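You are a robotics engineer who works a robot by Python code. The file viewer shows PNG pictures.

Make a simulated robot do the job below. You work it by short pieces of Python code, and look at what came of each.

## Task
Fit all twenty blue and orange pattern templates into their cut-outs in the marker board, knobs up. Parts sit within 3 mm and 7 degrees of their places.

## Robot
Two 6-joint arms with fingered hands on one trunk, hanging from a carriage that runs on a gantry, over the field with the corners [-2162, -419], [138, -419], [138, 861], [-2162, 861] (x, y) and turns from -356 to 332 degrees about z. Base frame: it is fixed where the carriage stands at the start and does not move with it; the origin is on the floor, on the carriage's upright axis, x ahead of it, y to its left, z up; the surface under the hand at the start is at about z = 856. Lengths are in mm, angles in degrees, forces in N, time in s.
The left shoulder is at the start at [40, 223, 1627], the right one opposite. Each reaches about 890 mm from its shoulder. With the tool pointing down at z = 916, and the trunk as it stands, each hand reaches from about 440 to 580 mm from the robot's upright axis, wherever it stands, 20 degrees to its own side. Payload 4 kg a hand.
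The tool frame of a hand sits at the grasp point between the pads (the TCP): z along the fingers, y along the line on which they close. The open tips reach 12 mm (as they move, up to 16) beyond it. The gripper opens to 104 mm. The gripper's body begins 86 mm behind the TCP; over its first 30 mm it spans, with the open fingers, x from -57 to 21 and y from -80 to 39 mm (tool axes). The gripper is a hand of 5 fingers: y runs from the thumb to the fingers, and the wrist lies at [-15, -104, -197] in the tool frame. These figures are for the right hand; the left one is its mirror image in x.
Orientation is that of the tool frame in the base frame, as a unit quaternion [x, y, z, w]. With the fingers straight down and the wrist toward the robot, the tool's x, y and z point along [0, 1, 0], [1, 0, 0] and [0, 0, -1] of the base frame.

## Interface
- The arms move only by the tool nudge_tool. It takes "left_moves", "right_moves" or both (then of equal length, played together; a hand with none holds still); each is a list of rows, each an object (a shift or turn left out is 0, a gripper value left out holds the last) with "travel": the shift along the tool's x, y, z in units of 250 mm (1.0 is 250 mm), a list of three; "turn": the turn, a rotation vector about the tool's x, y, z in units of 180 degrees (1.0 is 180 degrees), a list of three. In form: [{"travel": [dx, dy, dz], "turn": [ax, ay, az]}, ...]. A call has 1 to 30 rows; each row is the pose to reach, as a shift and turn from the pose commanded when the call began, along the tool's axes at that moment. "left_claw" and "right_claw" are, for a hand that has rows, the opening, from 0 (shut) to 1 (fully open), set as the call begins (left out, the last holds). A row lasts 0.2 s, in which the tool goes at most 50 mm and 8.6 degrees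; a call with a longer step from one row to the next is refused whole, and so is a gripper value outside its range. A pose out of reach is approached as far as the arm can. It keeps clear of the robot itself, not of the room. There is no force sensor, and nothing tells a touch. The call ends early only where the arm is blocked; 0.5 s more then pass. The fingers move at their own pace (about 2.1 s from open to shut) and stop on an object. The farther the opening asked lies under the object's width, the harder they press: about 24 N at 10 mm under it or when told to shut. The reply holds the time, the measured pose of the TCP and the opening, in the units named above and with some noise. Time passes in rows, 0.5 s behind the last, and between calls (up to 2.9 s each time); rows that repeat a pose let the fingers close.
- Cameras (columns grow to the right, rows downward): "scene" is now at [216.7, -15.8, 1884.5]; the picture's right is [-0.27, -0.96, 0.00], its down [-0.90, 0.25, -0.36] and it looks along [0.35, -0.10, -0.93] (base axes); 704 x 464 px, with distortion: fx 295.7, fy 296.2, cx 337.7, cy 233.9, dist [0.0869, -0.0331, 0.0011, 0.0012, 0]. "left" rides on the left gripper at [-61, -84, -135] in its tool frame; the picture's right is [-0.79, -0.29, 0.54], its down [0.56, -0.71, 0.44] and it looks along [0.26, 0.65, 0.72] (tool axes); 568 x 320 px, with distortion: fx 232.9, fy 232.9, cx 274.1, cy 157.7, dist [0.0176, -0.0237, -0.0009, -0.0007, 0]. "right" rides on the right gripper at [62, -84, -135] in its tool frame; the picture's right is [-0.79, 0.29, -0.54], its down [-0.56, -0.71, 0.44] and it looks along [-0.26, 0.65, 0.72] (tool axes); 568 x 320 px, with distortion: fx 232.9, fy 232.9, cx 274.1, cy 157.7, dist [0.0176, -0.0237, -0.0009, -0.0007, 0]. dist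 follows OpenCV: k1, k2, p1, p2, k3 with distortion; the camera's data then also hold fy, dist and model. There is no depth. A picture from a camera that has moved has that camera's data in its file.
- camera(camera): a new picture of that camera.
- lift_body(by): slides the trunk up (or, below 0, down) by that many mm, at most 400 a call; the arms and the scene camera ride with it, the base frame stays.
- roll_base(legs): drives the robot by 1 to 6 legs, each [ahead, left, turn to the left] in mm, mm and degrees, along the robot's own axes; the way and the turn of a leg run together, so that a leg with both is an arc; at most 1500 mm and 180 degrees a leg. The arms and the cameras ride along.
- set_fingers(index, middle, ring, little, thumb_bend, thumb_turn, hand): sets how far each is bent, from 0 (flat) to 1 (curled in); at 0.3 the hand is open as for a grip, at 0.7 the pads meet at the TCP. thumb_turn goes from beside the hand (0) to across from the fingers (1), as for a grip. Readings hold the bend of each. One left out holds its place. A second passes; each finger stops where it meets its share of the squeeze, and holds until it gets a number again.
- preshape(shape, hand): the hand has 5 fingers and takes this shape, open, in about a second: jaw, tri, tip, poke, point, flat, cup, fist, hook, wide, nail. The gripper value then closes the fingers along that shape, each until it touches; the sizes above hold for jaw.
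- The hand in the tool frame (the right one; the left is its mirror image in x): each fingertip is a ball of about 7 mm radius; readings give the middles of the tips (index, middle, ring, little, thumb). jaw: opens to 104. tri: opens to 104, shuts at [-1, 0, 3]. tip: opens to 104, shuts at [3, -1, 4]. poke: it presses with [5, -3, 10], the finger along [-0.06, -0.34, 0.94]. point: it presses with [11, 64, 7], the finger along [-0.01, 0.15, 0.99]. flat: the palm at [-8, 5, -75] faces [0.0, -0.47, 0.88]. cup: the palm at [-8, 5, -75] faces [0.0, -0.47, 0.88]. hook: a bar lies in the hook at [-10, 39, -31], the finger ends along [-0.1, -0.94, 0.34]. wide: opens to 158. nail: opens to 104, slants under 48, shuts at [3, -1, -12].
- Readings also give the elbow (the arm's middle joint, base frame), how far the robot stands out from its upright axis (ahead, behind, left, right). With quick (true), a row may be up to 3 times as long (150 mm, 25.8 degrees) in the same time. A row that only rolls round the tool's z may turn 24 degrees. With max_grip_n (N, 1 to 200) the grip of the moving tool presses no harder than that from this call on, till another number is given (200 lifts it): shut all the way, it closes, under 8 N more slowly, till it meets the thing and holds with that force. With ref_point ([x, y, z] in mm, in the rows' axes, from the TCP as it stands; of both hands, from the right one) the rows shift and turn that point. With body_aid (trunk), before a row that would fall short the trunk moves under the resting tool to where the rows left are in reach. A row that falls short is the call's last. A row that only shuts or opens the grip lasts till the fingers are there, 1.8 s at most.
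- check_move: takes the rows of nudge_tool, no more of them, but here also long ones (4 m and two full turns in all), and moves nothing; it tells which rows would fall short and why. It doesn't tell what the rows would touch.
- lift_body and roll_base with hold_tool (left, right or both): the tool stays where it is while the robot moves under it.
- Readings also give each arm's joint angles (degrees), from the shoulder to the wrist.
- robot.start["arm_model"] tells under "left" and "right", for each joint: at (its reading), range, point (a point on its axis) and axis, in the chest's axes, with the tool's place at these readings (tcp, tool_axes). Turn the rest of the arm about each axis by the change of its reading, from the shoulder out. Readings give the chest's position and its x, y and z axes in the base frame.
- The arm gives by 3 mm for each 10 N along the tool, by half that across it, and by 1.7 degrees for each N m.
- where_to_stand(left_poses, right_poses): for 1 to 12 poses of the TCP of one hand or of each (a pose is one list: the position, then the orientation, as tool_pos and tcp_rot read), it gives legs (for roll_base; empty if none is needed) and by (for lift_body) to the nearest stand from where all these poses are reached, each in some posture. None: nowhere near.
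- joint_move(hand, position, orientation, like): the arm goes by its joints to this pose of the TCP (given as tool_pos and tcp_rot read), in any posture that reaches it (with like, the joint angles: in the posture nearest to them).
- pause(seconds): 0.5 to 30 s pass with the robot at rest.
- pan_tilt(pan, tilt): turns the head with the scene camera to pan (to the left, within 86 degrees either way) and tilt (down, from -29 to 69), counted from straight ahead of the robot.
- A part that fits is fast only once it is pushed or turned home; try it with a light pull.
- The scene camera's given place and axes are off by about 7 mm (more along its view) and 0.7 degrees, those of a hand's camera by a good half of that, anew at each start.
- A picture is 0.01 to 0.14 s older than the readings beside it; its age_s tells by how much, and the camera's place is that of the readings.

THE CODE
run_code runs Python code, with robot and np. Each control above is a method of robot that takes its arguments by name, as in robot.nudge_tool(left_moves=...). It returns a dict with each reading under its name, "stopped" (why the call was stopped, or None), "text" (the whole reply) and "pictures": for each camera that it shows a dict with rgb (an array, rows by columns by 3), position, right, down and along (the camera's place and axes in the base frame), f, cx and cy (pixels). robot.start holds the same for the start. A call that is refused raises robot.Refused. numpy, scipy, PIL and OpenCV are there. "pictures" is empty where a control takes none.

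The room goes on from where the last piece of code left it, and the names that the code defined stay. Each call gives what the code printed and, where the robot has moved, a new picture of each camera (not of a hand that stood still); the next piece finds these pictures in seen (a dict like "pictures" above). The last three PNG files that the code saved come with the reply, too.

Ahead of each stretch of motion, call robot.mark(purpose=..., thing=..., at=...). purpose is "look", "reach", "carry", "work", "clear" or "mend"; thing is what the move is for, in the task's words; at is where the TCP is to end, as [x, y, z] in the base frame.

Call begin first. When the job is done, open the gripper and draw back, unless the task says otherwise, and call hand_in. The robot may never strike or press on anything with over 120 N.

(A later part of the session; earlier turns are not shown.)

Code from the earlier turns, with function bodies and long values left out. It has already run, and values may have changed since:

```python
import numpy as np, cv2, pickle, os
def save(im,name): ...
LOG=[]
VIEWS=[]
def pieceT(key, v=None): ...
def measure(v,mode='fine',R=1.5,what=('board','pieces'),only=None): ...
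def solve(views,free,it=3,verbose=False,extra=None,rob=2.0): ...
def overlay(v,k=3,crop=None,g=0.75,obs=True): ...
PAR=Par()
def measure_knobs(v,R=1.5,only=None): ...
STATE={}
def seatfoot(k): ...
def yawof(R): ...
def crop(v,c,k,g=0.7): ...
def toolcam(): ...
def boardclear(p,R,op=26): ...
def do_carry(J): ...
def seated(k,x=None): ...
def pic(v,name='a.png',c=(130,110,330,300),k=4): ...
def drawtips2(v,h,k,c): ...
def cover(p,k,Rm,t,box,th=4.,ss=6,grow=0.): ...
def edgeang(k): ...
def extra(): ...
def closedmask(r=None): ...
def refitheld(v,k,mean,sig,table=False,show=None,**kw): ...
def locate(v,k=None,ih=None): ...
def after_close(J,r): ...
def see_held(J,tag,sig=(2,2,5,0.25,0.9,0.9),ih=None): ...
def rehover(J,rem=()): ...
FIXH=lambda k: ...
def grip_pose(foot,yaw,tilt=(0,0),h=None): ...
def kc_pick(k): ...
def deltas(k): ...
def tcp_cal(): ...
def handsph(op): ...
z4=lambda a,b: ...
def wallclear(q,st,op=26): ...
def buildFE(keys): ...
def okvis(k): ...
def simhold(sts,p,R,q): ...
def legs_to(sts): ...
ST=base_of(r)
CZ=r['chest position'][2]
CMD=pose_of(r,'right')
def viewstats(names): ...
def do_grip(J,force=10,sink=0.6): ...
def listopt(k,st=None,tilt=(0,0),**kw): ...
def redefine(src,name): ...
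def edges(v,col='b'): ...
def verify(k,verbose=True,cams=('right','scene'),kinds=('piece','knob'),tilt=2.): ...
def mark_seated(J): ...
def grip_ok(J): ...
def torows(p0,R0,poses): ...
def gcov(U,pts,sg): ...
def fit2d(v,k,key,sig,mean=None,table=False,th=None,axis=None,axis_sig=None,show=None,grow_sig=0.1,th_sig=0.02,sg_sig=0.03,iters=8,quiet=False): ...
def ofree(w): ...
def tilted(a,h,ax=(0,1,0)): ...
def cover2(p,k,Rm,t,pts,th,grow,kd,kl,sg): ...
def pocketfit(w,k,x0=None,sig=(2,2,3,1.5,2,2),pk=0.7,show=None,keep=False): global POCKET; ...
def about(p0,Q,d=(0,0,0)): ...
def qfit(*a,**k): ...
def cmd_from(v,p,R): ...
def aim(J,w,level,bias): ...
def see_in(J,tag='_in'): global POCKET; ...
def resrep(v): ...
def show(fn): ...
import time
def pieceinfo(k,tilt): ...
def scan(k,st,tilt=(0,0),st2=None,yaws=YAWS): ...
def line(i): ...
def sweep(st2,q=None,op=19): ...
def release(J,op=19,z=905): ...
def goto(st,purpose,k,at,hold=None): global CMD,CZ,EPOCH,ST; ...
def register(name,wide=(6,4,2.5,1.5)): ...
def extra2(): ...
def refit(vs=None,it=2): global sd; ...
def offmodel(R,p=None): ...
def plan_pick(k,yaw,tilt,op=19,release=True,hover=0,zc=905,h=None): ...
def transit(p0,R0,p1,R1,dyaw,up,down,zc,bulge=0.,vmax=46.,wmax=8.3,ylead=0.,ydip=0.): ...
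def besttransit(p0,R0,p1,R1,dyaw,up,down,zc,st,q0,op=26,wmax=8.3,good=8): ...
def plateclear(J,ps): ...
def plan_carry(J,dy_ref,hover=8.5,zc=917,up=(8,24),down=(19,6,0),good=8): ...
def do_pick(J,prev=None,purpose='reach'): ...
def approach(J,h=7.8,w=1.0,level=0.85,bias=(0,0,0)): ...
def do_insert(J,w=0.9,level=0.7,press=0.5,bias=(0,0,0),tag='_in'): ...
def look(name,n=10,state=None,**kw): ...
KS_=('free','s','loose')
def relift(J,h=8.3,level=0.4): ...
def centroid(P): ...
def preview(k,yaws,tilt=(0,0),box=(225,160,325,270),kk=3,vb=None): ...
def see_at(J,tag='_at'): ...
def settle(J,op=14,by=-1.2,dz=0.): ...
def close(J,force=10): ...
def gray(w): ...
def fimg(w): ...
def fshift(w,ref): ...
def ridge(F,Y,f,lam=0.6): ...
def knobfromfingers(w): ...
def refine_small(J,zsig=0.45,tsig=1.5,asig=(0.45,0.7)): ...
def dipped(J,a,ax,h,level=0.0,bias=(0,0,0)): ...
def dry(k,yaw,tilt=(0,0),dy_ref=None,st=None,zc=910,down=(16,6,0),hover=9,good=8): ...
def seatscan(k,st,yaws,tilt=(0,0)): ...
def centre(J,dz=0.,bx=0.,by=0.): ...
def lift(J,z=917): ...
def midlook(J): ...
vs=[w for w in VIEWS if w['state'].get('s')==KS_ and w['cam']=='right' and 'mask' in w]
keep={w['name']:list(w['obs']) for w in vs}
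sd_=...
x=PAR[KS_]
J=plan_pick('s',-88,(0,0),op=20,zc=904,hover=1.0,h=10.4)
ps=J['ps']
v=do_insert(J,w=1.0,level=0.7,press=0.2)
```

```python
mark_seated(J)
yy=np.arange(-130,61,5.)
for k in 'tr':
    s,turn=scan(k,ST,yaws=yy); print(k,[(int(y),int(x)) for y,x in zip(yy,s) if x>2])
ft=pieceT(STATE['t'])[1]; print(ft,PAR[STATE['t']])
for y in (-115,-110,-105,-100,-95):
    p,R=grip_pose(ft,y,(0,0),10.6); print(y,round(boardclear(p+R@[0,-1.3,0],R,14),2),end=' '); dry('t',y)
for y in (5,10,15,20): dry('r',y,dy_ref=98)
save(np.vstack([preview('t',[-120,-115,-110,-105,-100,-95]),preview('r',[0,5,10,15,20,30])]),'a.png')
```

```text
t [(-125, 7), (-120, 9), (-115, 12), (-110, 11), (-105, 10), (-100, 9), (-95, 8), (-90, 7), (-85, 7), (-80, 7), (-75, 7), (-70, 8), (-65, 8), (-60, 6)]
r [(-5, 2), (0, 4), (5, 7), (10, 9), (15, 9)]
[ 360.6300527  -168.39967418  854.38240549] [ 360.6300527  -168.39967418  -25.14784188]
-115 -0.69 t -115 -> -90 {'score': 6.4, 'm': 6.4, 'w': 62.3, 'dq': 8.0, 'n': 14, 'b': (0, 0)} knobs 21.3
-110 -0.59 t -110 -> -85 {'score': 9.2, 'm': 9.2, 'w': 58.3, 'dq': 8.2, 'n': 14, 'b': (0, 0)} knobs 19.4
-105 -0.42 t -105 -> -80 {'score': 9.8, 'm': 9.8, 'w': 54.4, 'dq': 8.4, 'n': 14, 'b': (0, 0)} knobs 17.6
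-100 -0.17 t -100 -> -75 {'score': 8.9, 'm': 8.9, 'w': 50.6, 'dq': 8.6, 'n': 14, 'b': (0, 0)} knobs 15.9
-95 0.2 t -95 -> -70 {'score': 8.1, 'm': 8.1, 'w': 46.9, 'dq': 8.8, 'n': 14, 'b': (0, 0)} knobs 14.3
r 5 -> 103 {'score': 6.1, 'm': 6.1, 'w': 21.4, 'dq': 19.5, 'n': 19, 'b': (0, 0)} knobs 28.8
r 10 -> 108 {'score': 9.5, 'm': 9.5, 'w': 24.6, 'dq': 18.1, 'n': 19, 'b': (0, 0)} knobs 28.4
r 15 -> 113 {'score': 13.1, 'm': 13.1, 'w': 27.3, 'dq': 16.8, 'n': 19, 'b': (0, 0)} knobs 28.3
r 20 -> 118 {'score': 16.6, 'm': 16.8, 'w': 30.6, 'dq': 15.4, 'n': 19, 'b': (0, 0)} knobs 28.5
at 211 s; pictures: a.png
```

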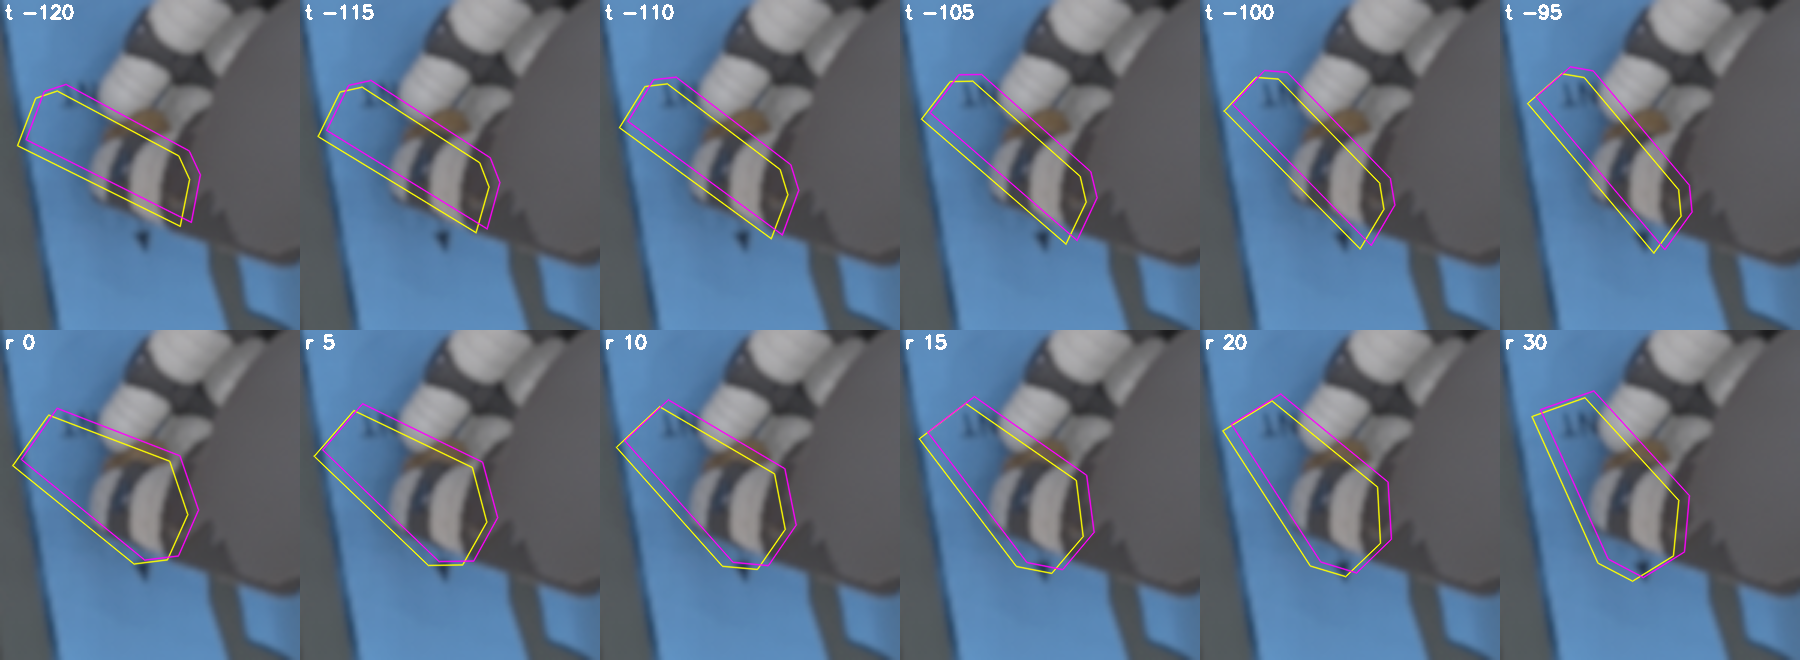

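```python
J=plan_pick('t',-96,(0,0),op=19,hover=3.2,h=10.6)
R_=J['ps'][-1][1]; d=R_@np.array([0,-1.0,0]); J['ps']=J['ps'][:-5]+[(p+d,R) for p,R in J['ps'][-5:]]
v=do_pick(J,'s')
save(overlay(v,3,(0,0,400,320)),'a.png')
```

```text
t blue cuff (2) dyaw -3 {'score': 8.1, 'm': 8.1, 'w': 102.2, 'dq': 6.8, 'n': 14, 'b': (0, 0)} knobs 46.0 board 2.3 vis (0.74, 9) off [-1.7 -0.8  1.4]
t_at t 215.0 tcp [ 361.4  -167.19  871.68] yaw -96.10 err [-3.08 -0.38  0.93] [-0.18  0.07 -0.1 ] read-cam [2.2 0.6 0.1] open 19.2 cz 1490.5
fit2d t [ 360.74 -168.3   -25.49  854.33    0.      0.  ] grow,kd,kl,th,sg [0.23 0.24 0.8  4.7  1.56] sd [0.18 0.24 0.62 0.29 0.1  0.1 ] px 583 rms 2.42 
(210, 0.16) map moved [0.06 0.   0.01] fit-map [ 0.06  0.1  -0.35 -0.03] hand off by (tool) [-0.77 -1.39 -3.82] vis-cmd [-2.29 -0.25  2.01]
at 215 s; pictures: scene, right, b.png, a.png
```

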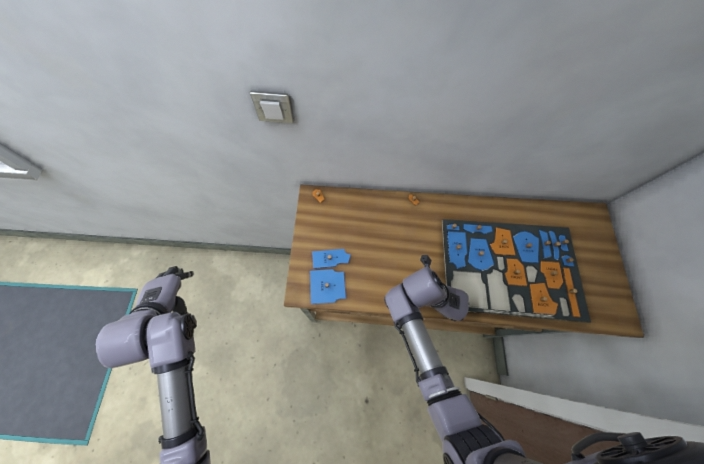

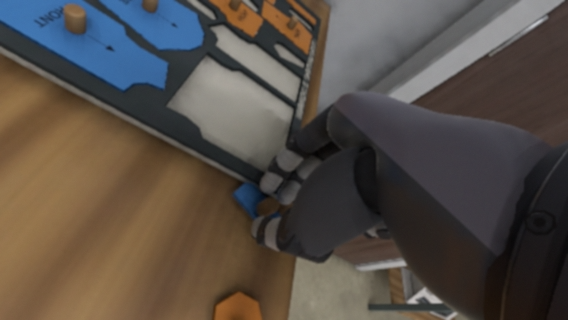

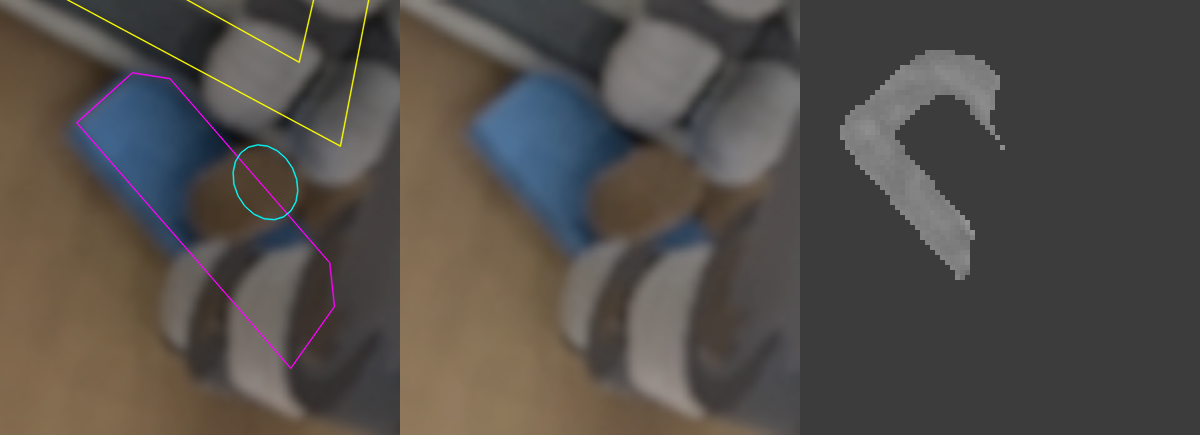

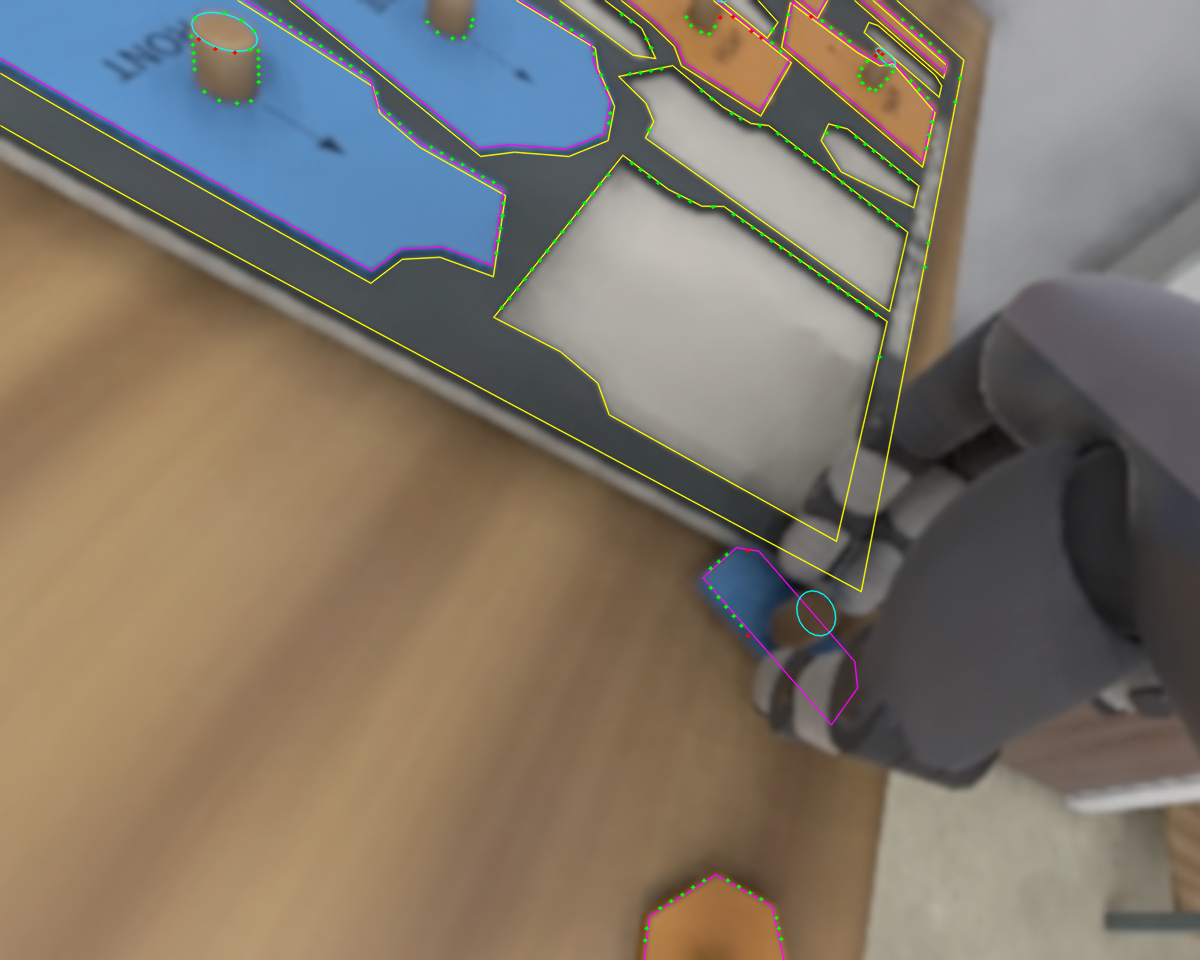

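```python
J['pg']=J['pg']+J['Rg']@np.array([-1.0,0,0])
settle(J,op=14.5,by=-1.3); v=close(J); grip_ok(J); print('fingers',knobfromfingers(v).round(2)); plan_carry(J,25,hover=9,zc=912)
save(overlay(v,3,(0,0,400,320)),'a.png')
```

```text
settle [-0.24 -0.08 -3.82]
tips [[7.0, 14.0, 4.0], [-10.0, 13.5, 3.9], [-0.2, -14.1, 1.8]]
tips [[6.1, 9.4, 3.4], [-10.2, 7.7, 4.1], [0.6, -10.0, 3.2]] open 2.6
t_grip t 217.6 tcp [ 362.27 -167.9   868.92] yaw -95.97 err [-1.98 -1.01  1.99] [-0.24  0.12  0.03] read-cam [ 1.7  0.2 -1.6] open 2.6 cz 1490.5
located (190, 0.16)
fit2d t [ 361.04 -166.56  -26.96  854.42    0.25    0.03] grow,kd,kl,th,sg [0.34 0.26 0.88 4.7  1.55] sd [0.15 0.16 0.5  0.19 0.66 0.66] px 702 rms 2.29 
   foot [-2.04 -0.27 14.21] axis@tips [-2.03 -0.18] tilt(x,y) [0.04 0.48] spin 20.94
   shift on closing [0.35 1.84] spin -1.8 vis-cmd [-1.19 -0.08  1.7 ]
fingers [-1.97 -0.69]
t dyaw 27.0 to yaw -69 {'score': 7.9, 'm': 7.9, 'w': 45.2, 'dq': 9.1, 'n': 14, 'b': (0, 0)} knobs at seat 14.0 plate 16.7
at 218 s; pictures: scene, right, b.png, a.png
```

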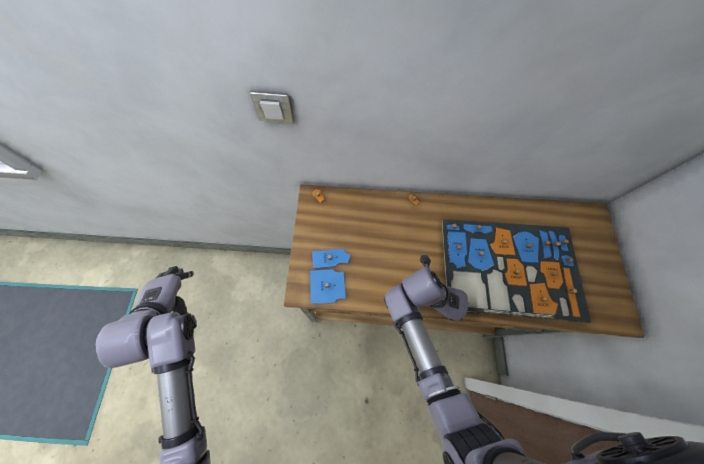

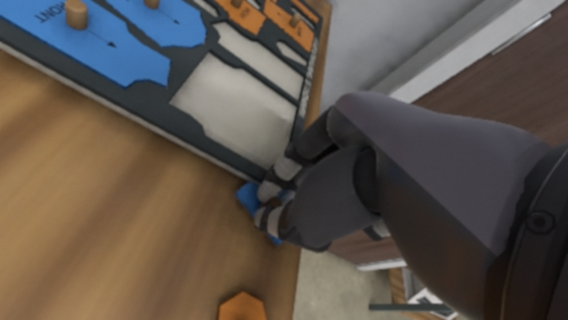

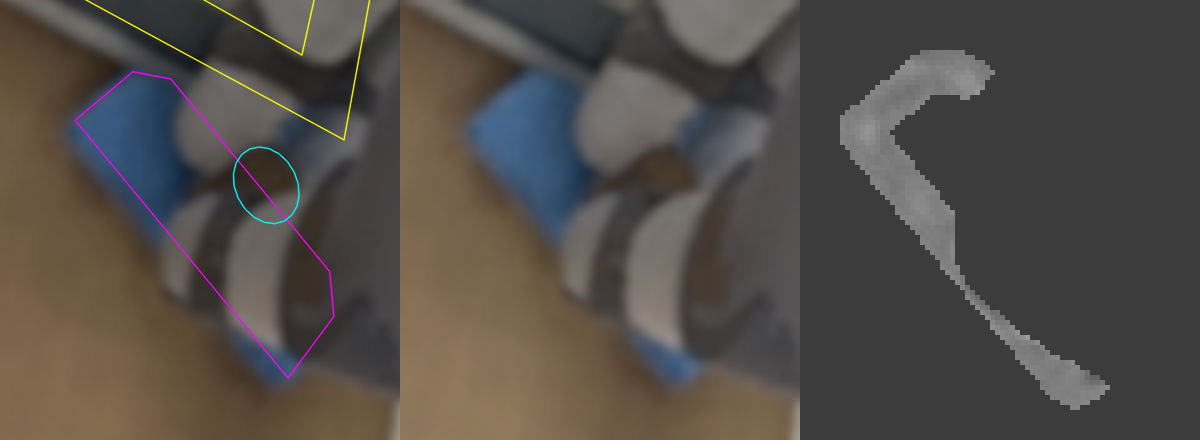

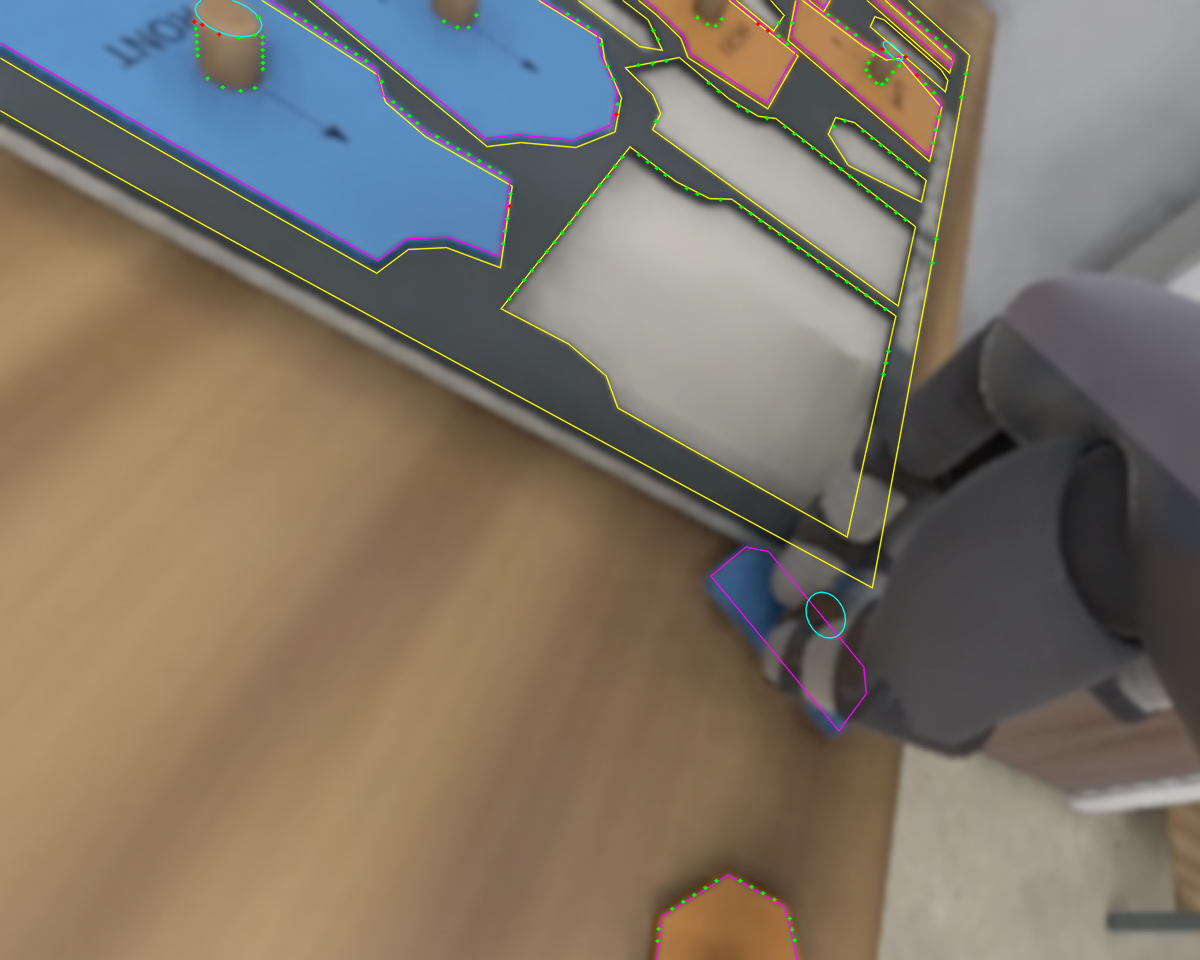

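```python
v=do_carry(J); rehover(J); refine_small(J)
save(overlay(v,3,(0,0,400,320)),'a.png')
```

```text
tips [[5.7, 7.9, 4.6], [-10.0, 6.4, 3.8], [0.6, -10.0, 3.2]]
t_hov t 220.8 tcp [ 382.47 -506.43  883.59] yaw -68.93 err [-0.32  2.11  1.55] [-0.29  0.11  0.1 ] read-cam [ 0.  -1.5  0.2] open 2.6 cz 1490.5
located (427, 0.14)
fit2d t [ 379.93 -508.29   -0.67  869.56    0.36    0.28] grow,kd,kl,th,sg [0.31 0.25 0.9  4.7  1.54] sd [0.13 0.23 0.62 0.24 0.88 0.82] px 626 rms 1.36 
   foot [-2.08  0.12 14.16] axis@tips [-2.08  0.24] tilt(x,y) [-0.03  0.67] spin 21.80
   was foot [-2.04 -0.27 14.21] axis@tips [-2.03 -0.18] tilt(x,y) [0.04 0.48] spin 20.94
   off seat: xy [0.37 0.93] spin -0.67 height 9.02 tilt [0.4 0.3] | vis-cmd [-0.95  1.17  1.67]
   off seat: xy [0.36 0.92] spin -0.67 height 9.03 tilt [0.4 0.3] mad 0.11 zs-zb [1.7049805]
fit2d t [ 379.92 -508.25   -0.6   869.65    0.72    0.16] grow,kd,kl,th,sg [0.31 0.25 0.9  4.7  1.54] sd [0.13 0.29 0.77 0.38 1.35 1.11] px 627 rms 1.34 
   foot [-2.06  0.07 14.09] axis@tips [-2.11  0.24] tilt(x,y) [-0.27  0.97] spin 21.73
   fingers say [-2.19  0.23] | off seat: xy [0.36 0.97] spin -0.60 height 9.11 tilt [0.7 0.2]
at 221 s; pictures: scene, right, b.png, a.png
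```

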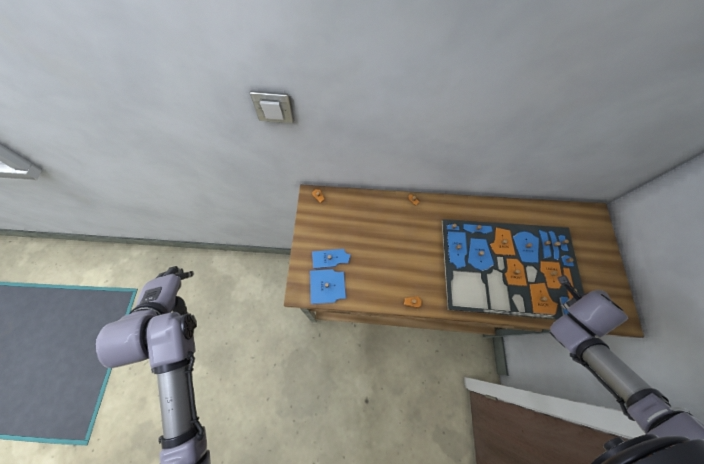

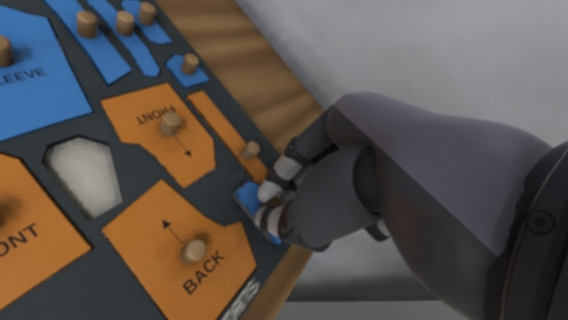

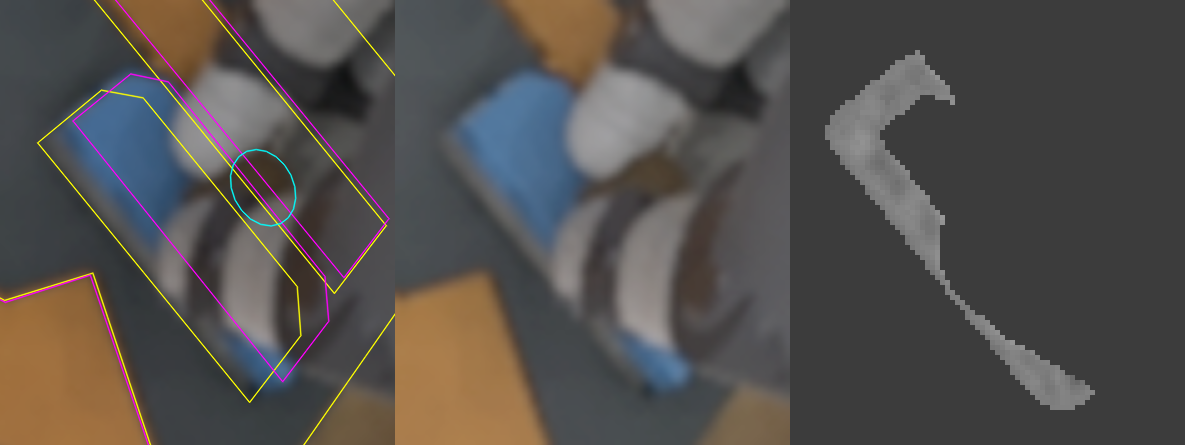

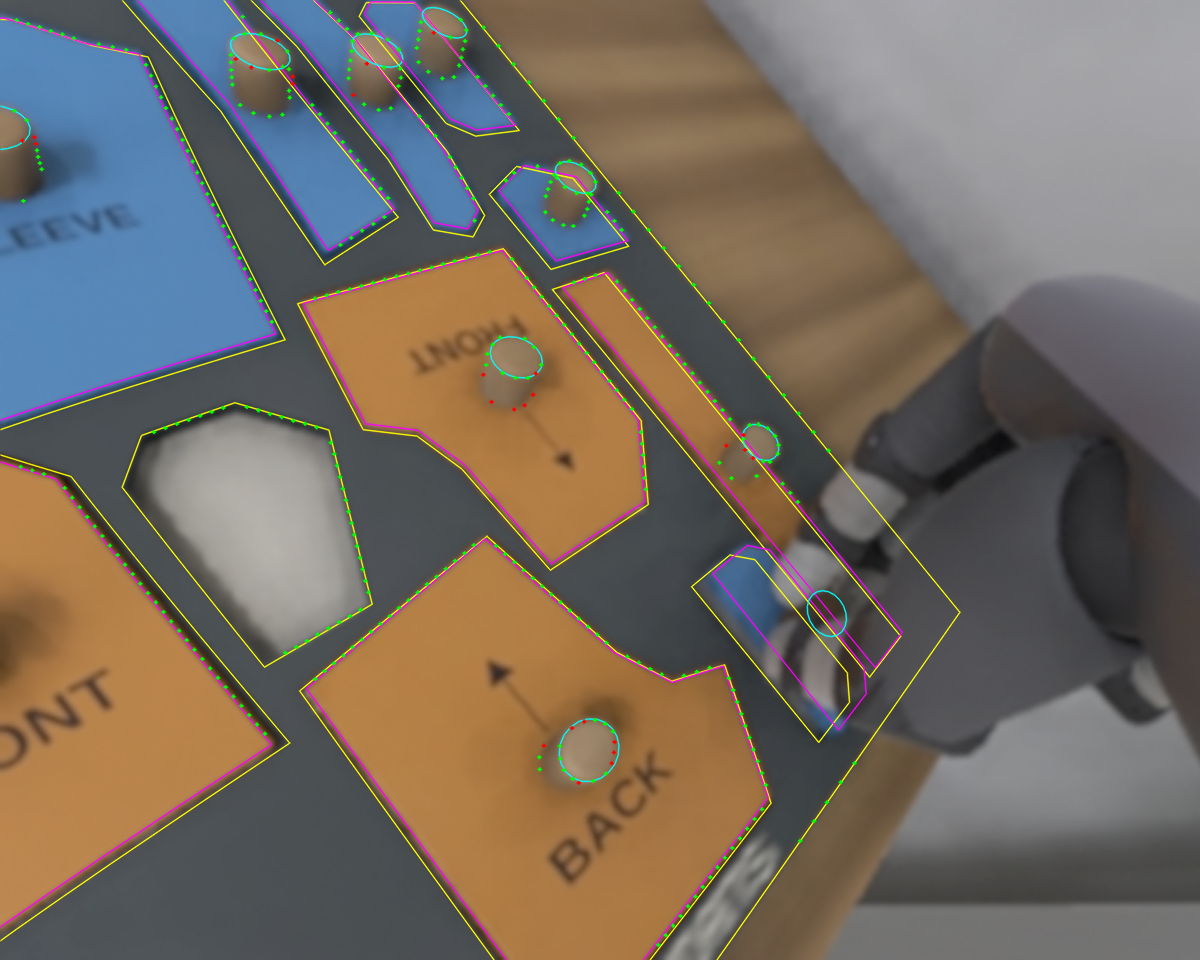

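```python
v=do_insert(J,w=1.0,level=0.4,press=0.2,bias=(-0.2,0.2,0))
save(np.hstack([crop(w_,(215,165,315,255),7,0.6) for w_ in (J['v'],v)]),'a.png')
```

```text
correction [-0.59 -0.68 -9.11] [-0.29 -0.07  0.6 ]
tips [[5.7, 7.9, 4.6], [-10.0, 6.4, 3.8], [0.6, -10.0, 3.2]]
t_in t 221.9 tcp [ 382.85 -510.96  873.27] yaw -68.42 err [ 0.64 -1.75  0.53] [-0.04  0.19  0.01] read-cam [0.8 1.5 1.5] open 3.0 cz 1490.5
(425, 0.13) hand over target [ 0.8  -1.58 -0.31]
t_in t xy [ 0.52 -0.67] spin 0.34 top 1.79 tilt [ 0.9 -0.6] corners 1.4..2.2 gap 0.37 sd [0.1 0.3 0.6 0.4 1.4 1.1] grow 0.27 rms 1.05 
   foot [-1.89 -0.55 13.68] axis@tips [-2.07 -0.4 ] tilt(x,y) [-1.07  0.9 ] spin 21.26
at 222 s; pictures: scene, right, b.png, a.png
```

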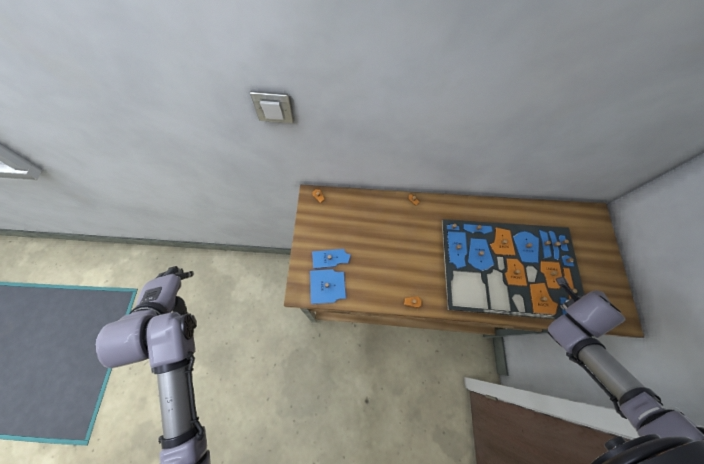

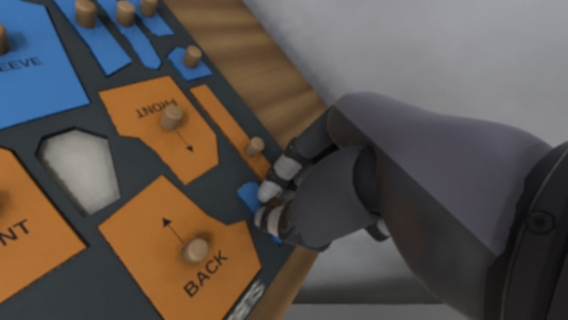

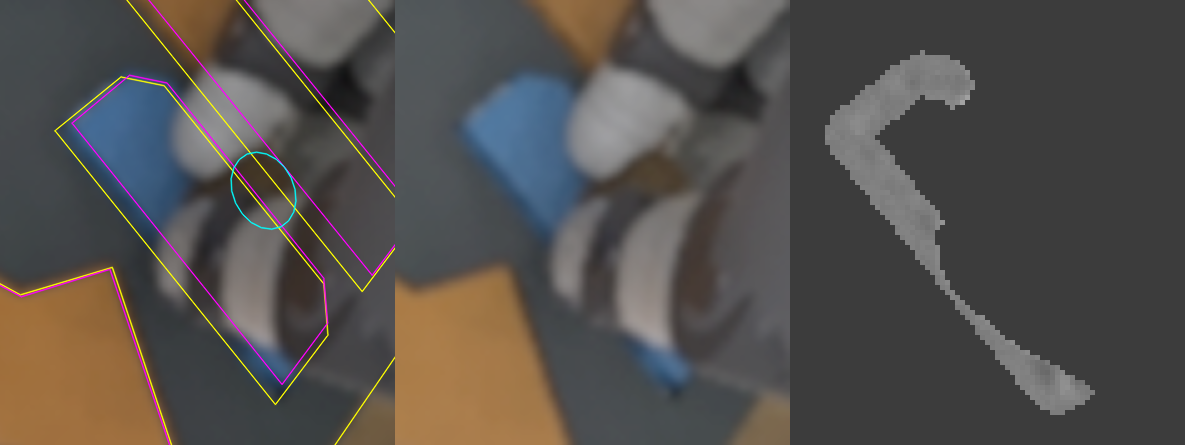

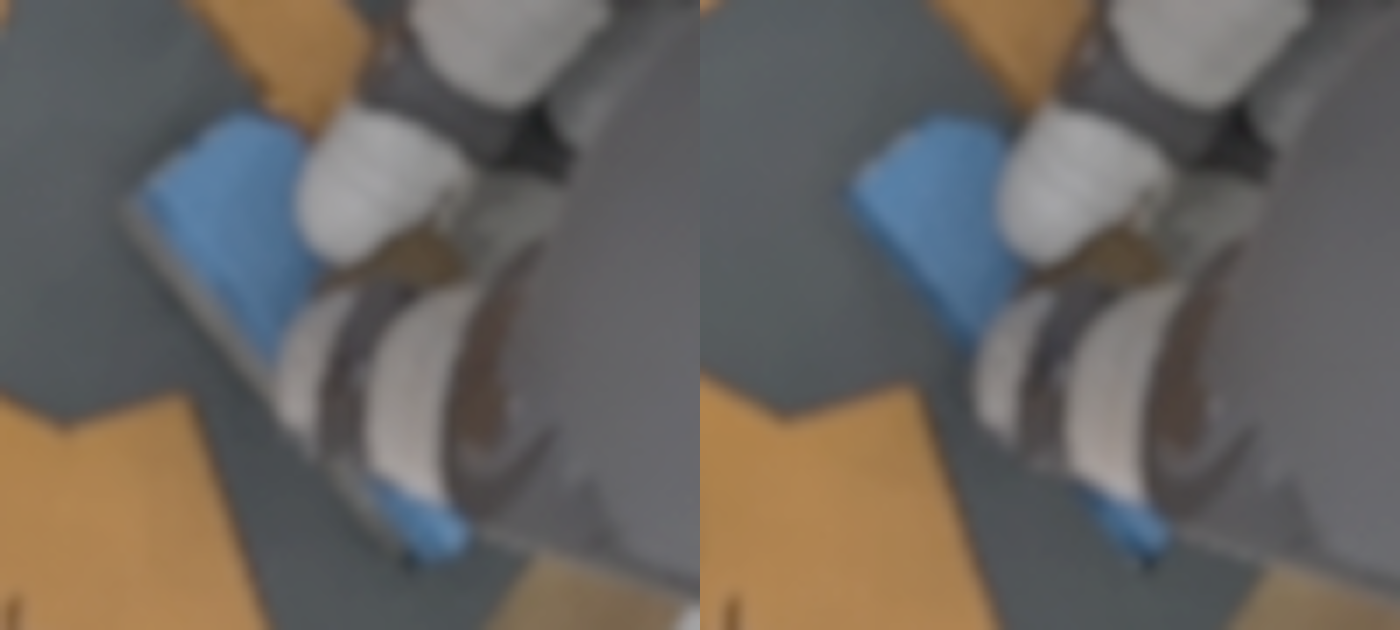

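```python
mark_seated(J)
CZ0=CZ; t0=time.time(); RES=[]
G3=[(bx,by,H) for H in (10,20,30,40,50) for bx in (-160,-120,-80,-40,0) for by in range(100,451,50)]
yq=np.arange(-150,-79,10.)
for cz in (1430,1460,1490,1520,1550):
    CZ=cz
    for st in G3:
        a=scan('q',st,yaws=yq)[0]
        if a.max()<3: continue
        b=scan('p',st,yaws=yq)[0]; c=scan('r',st,yaws=yq)[0]
        RES.append((min(a.max(),b.max()),cz,st,'q%d@%d'%(a.max(),yq[a.argmax()]),'p%d@%d'%(b.max(),yq[b.argmax()]),'r%d@%d'%(c.max(),yq[c.argmax()])))
CZ=CZ0
for x in sorted(RES,reverse=True)[:20]: print(x[1:])
print(time.time()-t0)
```

```text
(1460, (-120, 300, 30), 'q7@-120', 'p6@-110', 'r2@-150')
(1490, (-80, 300, 30), 'q11@-130', 'p6@-120', 'r-1@-140')
(1490, (-80, 200, 40), 'q10@-120', 'p6@-110', 'r-99@-150')
(1460, (-80, 350, 20), 'q12@-130', 'p6@-120', 'r-99@-150')
(1490, (-40, 350, 20), 'q10@-140', 'p6@-130', 'r-99@-150')
(1460, (-120, 250, 30), 'q6@-110', 'p5@-110', 'r2@-140')
(1490, (-160, 200, 40), 'q5@-80', 'p12@-110', 'r3@-140')
(1490, (-120, 150, 50), 'q6@-120', 'p5@-100', 'r-99@-150')
(1460, (-80, 300, 30), 'q6@-130', 'p4@-110', 'r0@-140')
(1460, (-120, 200, 40), 'q10@-120', 'p4@-100', 'r-99@-150')
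(1460, (-120, 150, 40), 'q7@-110', 'p4@-110', 'r-99@-150')
(1490, (-80, 250, 30), 'q10@-120', 'p3@-120', 'r2@-140')
(1430, (-80, 350, 20), 'q8@-120', 'p3@-110', 'r-99@-150')
(1490, (-80, 300, 20), 'q4@-110', 'p3@-140', 'r8@-150')
(1460, (0, 400, 20), 'q3@-130', 'p3@-120', 'r-99@-150')
(1520, (-80, 200, 40), 'q3@-120', 'p8@-110', 'r-99@-150')
(1460, (-120, 200, 30), 'q5@-100', 'p2@-130', 'r1@-130')
(1430, (-120, 250, 30), 'q5@-110', 'p2@-100', 'r-2@-130')
(1460, (-40, 350, 20), 'q7@-130', 'p2@-120', 'r4@-150')
(1460, (-120, 250, 40), 'q8@-130', 'p1@-110', 'r-99@-150')
17.00025701522827
at 222 s; pictures: none, as the robot has not moved
```

```python
for y in (20,25,30,35): dry('r',y,dy_ref=98)
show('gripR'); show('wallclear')
yk=np.arange(-85,-44,5.); t0=time.time()
for k,G in (('k',[(bx,by,H) for H in (10,20,30,40,50) for bx in (0,40,80,120) for by in range(-50,201,40)]),('m',[(bx,by,H) for H in (10,20,30,40,50,60) for bx in (0,40,80,120) for by in range(100,401,40)])):
    RES=[]
    for st in G:
        for tl in ((8,0),(12,0),(16,0)):
            a=scan(k,st,tl,yaws=yk)[0]; RES.append((round(a.max(),1),st,tl,yk[a.argmax()]))
    for x in sorted(RES,reverse=True)[:12]: print(k,x)
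print(time.time()-t0)
```

```text
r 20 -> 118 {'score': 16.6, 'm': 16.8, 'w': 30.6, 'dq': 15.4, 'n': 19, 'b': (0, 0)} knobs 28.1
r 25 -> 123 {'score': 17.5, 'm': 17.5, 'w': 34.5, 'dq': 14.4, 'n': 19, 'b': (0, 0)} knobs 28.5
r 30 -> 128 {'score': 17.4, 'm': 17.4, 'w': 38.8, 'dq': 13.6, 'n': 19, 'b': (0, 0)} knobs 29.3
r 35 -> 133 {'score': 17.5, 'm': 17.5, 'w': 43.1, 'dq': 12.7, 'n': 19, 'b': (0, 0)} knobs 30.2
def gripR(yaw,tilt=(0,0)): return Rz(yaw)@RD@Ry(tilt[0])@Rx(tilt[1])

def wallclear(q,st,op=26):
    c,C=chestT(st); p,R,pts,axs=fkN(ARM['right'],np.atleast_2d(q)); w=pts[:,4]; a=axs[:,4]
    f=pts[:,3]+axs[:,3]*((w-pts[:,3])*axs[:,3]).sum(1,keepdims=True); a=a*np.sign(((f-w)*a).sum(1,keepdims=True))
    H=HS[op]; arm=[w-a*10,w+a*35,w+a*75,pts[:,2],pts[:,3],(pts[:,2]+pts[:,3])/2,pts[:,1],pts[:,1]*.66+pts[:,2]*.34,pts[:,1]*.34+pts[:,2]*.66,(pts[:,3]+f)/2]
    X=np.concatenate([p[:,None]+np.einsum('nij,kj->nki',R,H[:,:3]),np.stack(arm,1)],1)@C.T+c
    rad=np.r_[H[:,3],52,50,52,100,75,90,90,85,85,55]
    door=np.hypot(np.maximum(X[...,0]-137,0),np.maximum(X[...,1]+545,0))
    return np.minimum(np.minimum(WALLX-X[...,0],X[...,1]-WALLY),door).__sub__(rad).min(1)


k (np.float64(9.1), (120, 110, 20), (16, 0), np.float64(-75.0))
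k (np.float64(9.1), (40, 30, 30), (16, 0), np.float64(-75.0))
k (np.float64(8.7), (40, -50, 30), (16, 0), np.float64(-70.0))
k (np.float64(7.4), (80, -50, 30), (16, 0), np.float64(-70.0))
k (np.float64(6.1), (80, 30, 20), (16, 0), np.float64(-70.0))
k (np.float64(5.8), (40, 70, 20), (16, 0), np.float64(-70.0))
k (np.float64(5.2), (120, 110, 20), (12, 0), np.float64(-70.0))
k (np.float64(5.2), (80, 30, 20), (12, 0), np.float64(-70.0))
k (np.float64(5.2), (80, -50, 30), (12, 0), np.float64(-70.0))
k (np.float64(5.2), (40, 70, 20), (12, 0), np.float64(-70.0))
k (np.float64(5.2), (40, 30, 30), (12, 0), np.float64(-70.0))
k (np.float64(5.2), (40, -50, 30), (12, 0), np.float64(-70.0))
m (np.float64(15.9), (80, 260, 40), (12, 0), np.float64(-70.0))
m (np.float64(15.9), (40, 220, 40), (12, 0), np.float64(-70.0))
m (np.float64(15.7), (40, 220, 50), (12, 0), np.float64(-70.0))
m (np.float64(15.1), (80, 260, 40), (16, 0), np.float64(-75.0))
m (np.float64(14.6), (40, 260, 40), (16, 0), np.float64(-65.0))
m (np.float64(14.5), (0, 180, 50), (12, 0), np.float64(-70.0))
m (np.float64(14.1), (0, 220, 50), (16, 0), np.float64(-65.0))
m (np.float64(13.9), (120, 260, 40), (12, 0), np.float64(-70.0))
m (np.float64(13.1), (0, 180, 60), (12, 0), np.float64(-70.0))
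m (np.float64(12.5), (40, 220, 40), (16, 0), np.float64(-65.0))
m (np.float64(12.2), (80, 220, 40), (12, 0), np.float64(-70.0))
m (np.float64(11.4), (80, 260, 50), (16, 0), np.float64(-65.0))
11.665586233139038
at 222 s; pictures: none, as the robot has not moved
```

```python
print(J['k'],CMD[0].round(1),round(yawof(CMD[1]),1),np.round(ST,1),CZ,LOG[-1]['t'],LOG[-1]['right_opening'],{k:s[0] for k,s in STATE.items()})
for y in (28,33,38): J2=plan_pick('r',y,(0,0),hover=1.0); dry('r',y,dy_ref=98)
save(preview('r',[25,30,35,40,45,50]),'a.png')
```

```text
t [ 382.2 -509.2  872.7] -68.4 [ 1.4 84.4 19.2] 1490.5 221.9 3.0 {'c': 'seat', 'q': 'table', 'p': 'table', 'j': 'seat', 'f': 'seat', 'd': 'seat', 's': 'seat', 'e': 'seat', 'o': 'seat', 'n': 'seat', 'l': 'seat', 'r': 'table', 'm': 'table', 'b': 'seat', 'g': 'seat', 'h': 'seat', 'k': 'table', 'a': 'seat', 't': 'seat', 'i': 'seat'}
r orange pocket (2) dyaw 96 {'score': 15.6, 'm': 19.2, 'w': 48.2, 'dq': 16.4, 'n': 19, 'b': (0, 0)} knobs 16.9 board 75.5 vis (0.64, 10) off [-1.2  1.8  1.6]
r 28 -> 126 {'score': 17.4, 'm': 17.4, 'w': 37.0, 'dq': 14.0, 'n': 19, 'b': (0, 0)} knobs 28.9
r orange pocket (2) dyaw 101 {'score': 16.0, 'm': 18.7, 'w': 47.7, 'dq': 16.0, 'n': 20, 'b': (0, 0)} knobs 16.9 board 77.8 vis (0.64, 10) off [-1.3  1.9  1.6]
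r 33 -> 131 {'score': 17.4, 'm': 17.4, 'w': 41.5, 'dq': 13.1, 'n': 19, 'b': (0, 0)} knobs 29.8
r orange pocket (2) dyaw 106 {'score': 16.5, 'm': 18.3, 'w': 47.2, 'dq': 15.5, 'n': 21, 'b': (0, 0)} knobs 16.9 board 80.5 vis (0.36, 12) off [-1.4  1.9  1.6]
r 38 -> 136 {'score': 17.6, 'm': 17.6, 'w': 45.8, 'dq': 12.2, 'n': 19, 'b': (0, 0)} knobs 30.9
at 222 s; pictures: a.png
```

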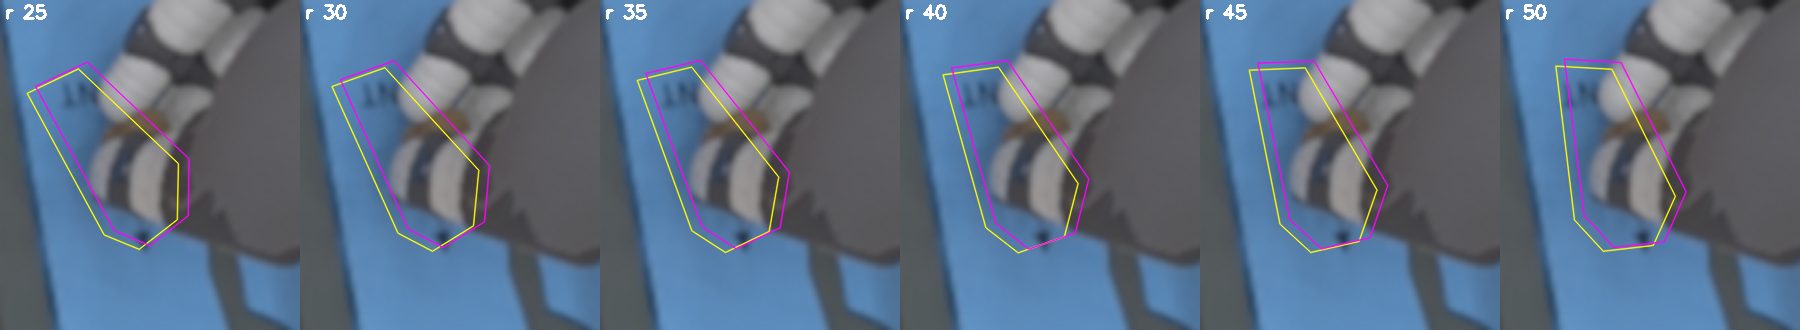

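```python
import inspect
import os,re,glob
os.chdir('/workdir/runs/start0') if os.path.exists('/workdir/runs/start0') else None
print(os.getcwd()); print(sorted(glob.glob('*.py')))
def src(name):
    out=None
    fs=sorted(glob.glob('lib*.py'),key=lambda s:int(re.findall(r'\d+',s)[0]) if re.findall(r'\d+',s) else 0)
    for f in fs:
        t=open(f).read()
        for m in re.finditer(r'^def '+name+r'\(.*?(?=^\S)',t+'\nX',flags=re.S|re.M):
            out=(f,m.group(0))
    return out
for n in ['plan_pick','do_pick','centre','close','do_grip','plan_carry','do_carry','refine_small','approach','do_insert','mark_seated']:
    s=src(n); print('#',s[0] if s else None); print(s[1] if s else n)
```

```text
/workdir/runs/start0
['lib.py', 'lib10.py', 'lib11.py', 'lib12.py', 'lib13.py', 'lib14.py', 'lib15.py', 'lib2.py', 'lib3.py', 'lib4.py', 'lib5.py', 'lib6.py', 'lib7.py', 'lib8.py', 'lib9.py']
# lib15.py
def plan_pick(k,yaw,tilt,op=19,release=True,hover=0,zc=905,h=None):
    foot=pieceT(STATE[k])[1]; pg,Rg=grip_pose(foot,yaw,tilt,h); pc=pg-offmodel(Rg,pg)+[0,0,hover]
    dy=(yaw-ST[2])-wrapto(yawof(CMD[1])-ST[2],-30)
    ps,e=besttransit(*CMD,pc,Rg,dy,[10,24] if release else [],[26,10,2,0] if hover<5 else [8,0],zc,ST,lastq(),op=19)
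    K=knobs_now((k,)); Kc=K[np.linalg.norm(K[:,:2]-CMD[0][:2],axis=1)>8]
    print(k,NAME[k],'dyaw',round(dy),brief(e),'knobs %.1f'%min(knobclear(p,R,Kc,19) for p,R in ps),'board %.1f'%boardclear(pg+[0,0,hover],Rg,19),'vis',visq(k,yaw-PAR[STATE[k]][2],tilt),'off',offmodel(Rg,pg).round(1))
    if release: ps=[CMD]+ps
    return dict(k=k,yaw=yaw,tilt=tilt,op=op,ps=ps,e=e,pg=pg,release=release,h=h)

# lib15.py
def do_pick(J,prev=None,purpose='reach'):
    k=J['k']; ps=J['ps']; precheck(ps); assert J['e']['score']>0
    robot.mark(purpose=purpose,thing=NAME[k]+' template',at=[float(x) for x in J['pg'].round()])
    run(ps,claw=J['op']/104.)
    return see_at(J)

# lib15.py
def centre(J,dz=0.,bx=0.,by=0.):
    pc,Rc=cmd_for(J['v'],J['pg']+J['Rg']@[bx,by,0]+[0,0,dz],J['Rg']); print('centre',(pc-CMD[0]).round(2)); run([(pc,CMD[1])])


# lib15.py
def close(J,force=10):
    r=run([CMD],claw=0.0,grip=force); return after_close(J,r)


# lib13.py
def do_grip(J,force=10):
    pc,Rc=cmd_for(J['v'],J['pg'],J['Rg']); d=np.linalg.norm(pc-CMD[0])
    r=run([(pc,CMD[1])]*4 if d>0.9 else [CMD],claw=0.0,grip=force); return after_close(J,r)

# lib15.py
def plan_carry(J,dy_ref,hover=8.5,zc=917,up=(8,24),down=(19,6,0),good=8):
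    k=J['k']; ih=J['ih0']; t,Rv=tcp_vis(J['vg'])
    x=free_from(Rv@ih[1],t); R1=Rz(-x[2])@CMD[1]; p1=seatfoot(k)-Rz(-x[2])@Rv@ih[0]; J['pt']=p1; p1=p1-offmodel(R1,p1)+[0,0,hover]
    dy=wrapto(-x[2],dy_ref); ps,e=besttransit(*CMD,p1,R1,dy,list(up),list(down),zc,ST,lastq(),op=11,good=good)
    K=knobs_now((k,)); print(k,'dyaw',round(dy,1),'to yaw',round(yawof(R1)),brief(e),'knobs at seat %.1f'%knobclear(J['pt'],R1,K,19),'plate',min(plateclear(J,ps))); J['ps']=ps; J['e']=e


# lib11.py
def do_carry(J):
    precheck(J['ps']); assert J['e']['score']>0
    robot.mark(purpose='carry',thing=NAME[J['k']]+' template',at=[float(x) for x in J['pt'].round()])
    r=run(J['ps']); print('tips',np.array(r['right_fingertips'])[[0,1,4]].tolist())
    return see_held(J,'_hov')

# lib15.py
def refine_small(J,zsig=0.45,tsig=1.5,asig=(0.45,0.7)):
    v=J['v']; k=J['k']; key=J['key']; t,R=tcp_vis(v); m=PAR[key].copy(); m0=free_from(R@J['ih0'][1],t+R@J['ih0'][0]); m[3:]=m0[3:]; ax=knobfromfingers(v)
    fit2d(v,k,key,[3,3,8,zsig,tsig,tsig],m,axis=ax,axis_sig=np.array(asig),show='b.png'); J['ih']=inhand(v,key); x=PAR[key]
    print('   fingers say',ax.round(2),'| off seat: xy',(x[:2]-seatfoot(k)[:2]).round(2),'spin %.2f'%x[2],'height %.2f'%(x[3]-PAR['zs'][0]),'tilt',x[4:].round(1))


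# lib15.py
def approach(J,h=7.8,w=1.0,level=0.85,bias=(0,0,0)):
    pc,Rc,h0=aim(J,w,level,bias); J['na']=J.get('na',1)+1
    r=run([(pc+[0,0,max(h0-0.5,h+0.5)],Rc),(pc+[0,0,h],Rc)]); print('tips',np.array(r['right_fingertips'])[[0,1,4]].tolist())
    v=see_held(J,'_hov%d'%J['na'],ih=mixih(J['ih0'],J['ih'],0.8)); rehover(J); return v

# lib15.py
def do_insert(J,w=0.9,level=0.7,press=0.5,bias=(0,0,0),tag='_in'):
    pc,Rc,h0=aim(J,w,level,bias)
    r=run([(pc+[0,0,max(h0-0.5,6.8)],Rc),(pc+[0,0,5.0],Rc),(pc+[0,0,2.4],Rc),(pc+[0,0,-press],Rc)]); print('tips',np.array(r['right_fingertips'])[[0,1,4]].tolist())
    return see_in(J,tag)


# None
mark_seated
at 222 s; pictures: none, as the robot has not moved
```

```python
J=plan_pick('r',38,(0,0),hover=1.0)
print(len(J['ps'])); print([ (p.round(0).tolist(),round(yawof(R))) for p,R in J['ps']])
```

```text
r orange pocket (2) dyaw 106 {'score': 16.5, 'm': 18.3, 'w': 47.2, 'dq': 15.5, 'n': 21, 'b': (0, 0)} knobs 16.9 board 80.5 vis (0.36, 12) off [-1.4  1.9  1.6]
22
[([382.0, -509.0, 873.0], -68), ([382.0, -509.0, 883.0], -68), ([382.0, -509.0, 897.0], -68), ([382.0, -502.0, 903.0], -67), ([381.0, -481.0, 905.0], -61), ([379.0, -451.0, 905.0], -54), ([377.0, -420.0, 905.0], -46), ([375.0, -390.0, 905.0], -38), ([374.0, -359.0, 905.0], -31), ([372.0, -328.0, 905.0], -23), ([370.0, -298.0, 905.0], -15), ([368.0, -267.0, 905.0], -8), ([367.0, -236.0, 905.0], 0), ([365.0, -206.0, 905.0], 8), ([363.0, -175.0, 905.0], 16), ([361.0, -145.0, 905.0], 23), ([359.0, -114.0, 905.0], 31), ([358.0, -93.0, 902.0], 36), ([358.0, -86.0, 894.0], 38), ([358.0, -86.0, 878.0], 38), ([358.0, -86.0, 870.0], 38), ([358.0, -86.0, 868.0], 38)]
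at 222 s; pictures: none, as the robot has not moved
```

```python
v=do_pick(J,'t')
save(overlay(v,3,(0,0,400,320)),'a.png')
```

```text
r_at t 227.6 tcp [356.9  -85.47 867.68] yaw 38.06 err [-0.97  0.81 -0.36] [-0.19  0.13  0.06] read-cam [ 0.9 -2.1  0.3] open 20.2 cz 1490.5
fit2d r [357.32 -86.04 -98.31 854.3   -0.     0.  ] grow,kd,kl,th,sg [0.25 0.17 0.66 4.7  1.53] sd [0.28 0.18 0.64 0.29 0.1  0.1 ] px 590 rms 2.33 
(65, 0.09) map moved [-0.02 -0.03  0.  ] fit-map [-0.4  -0.01  0.03 -0.04] hand off by (tool) [-1.25  0.68  0.36] vis-cmd [-0.42  1.33  0.21]
at 228 s; pictures: scene, right, b.png, a.png
```

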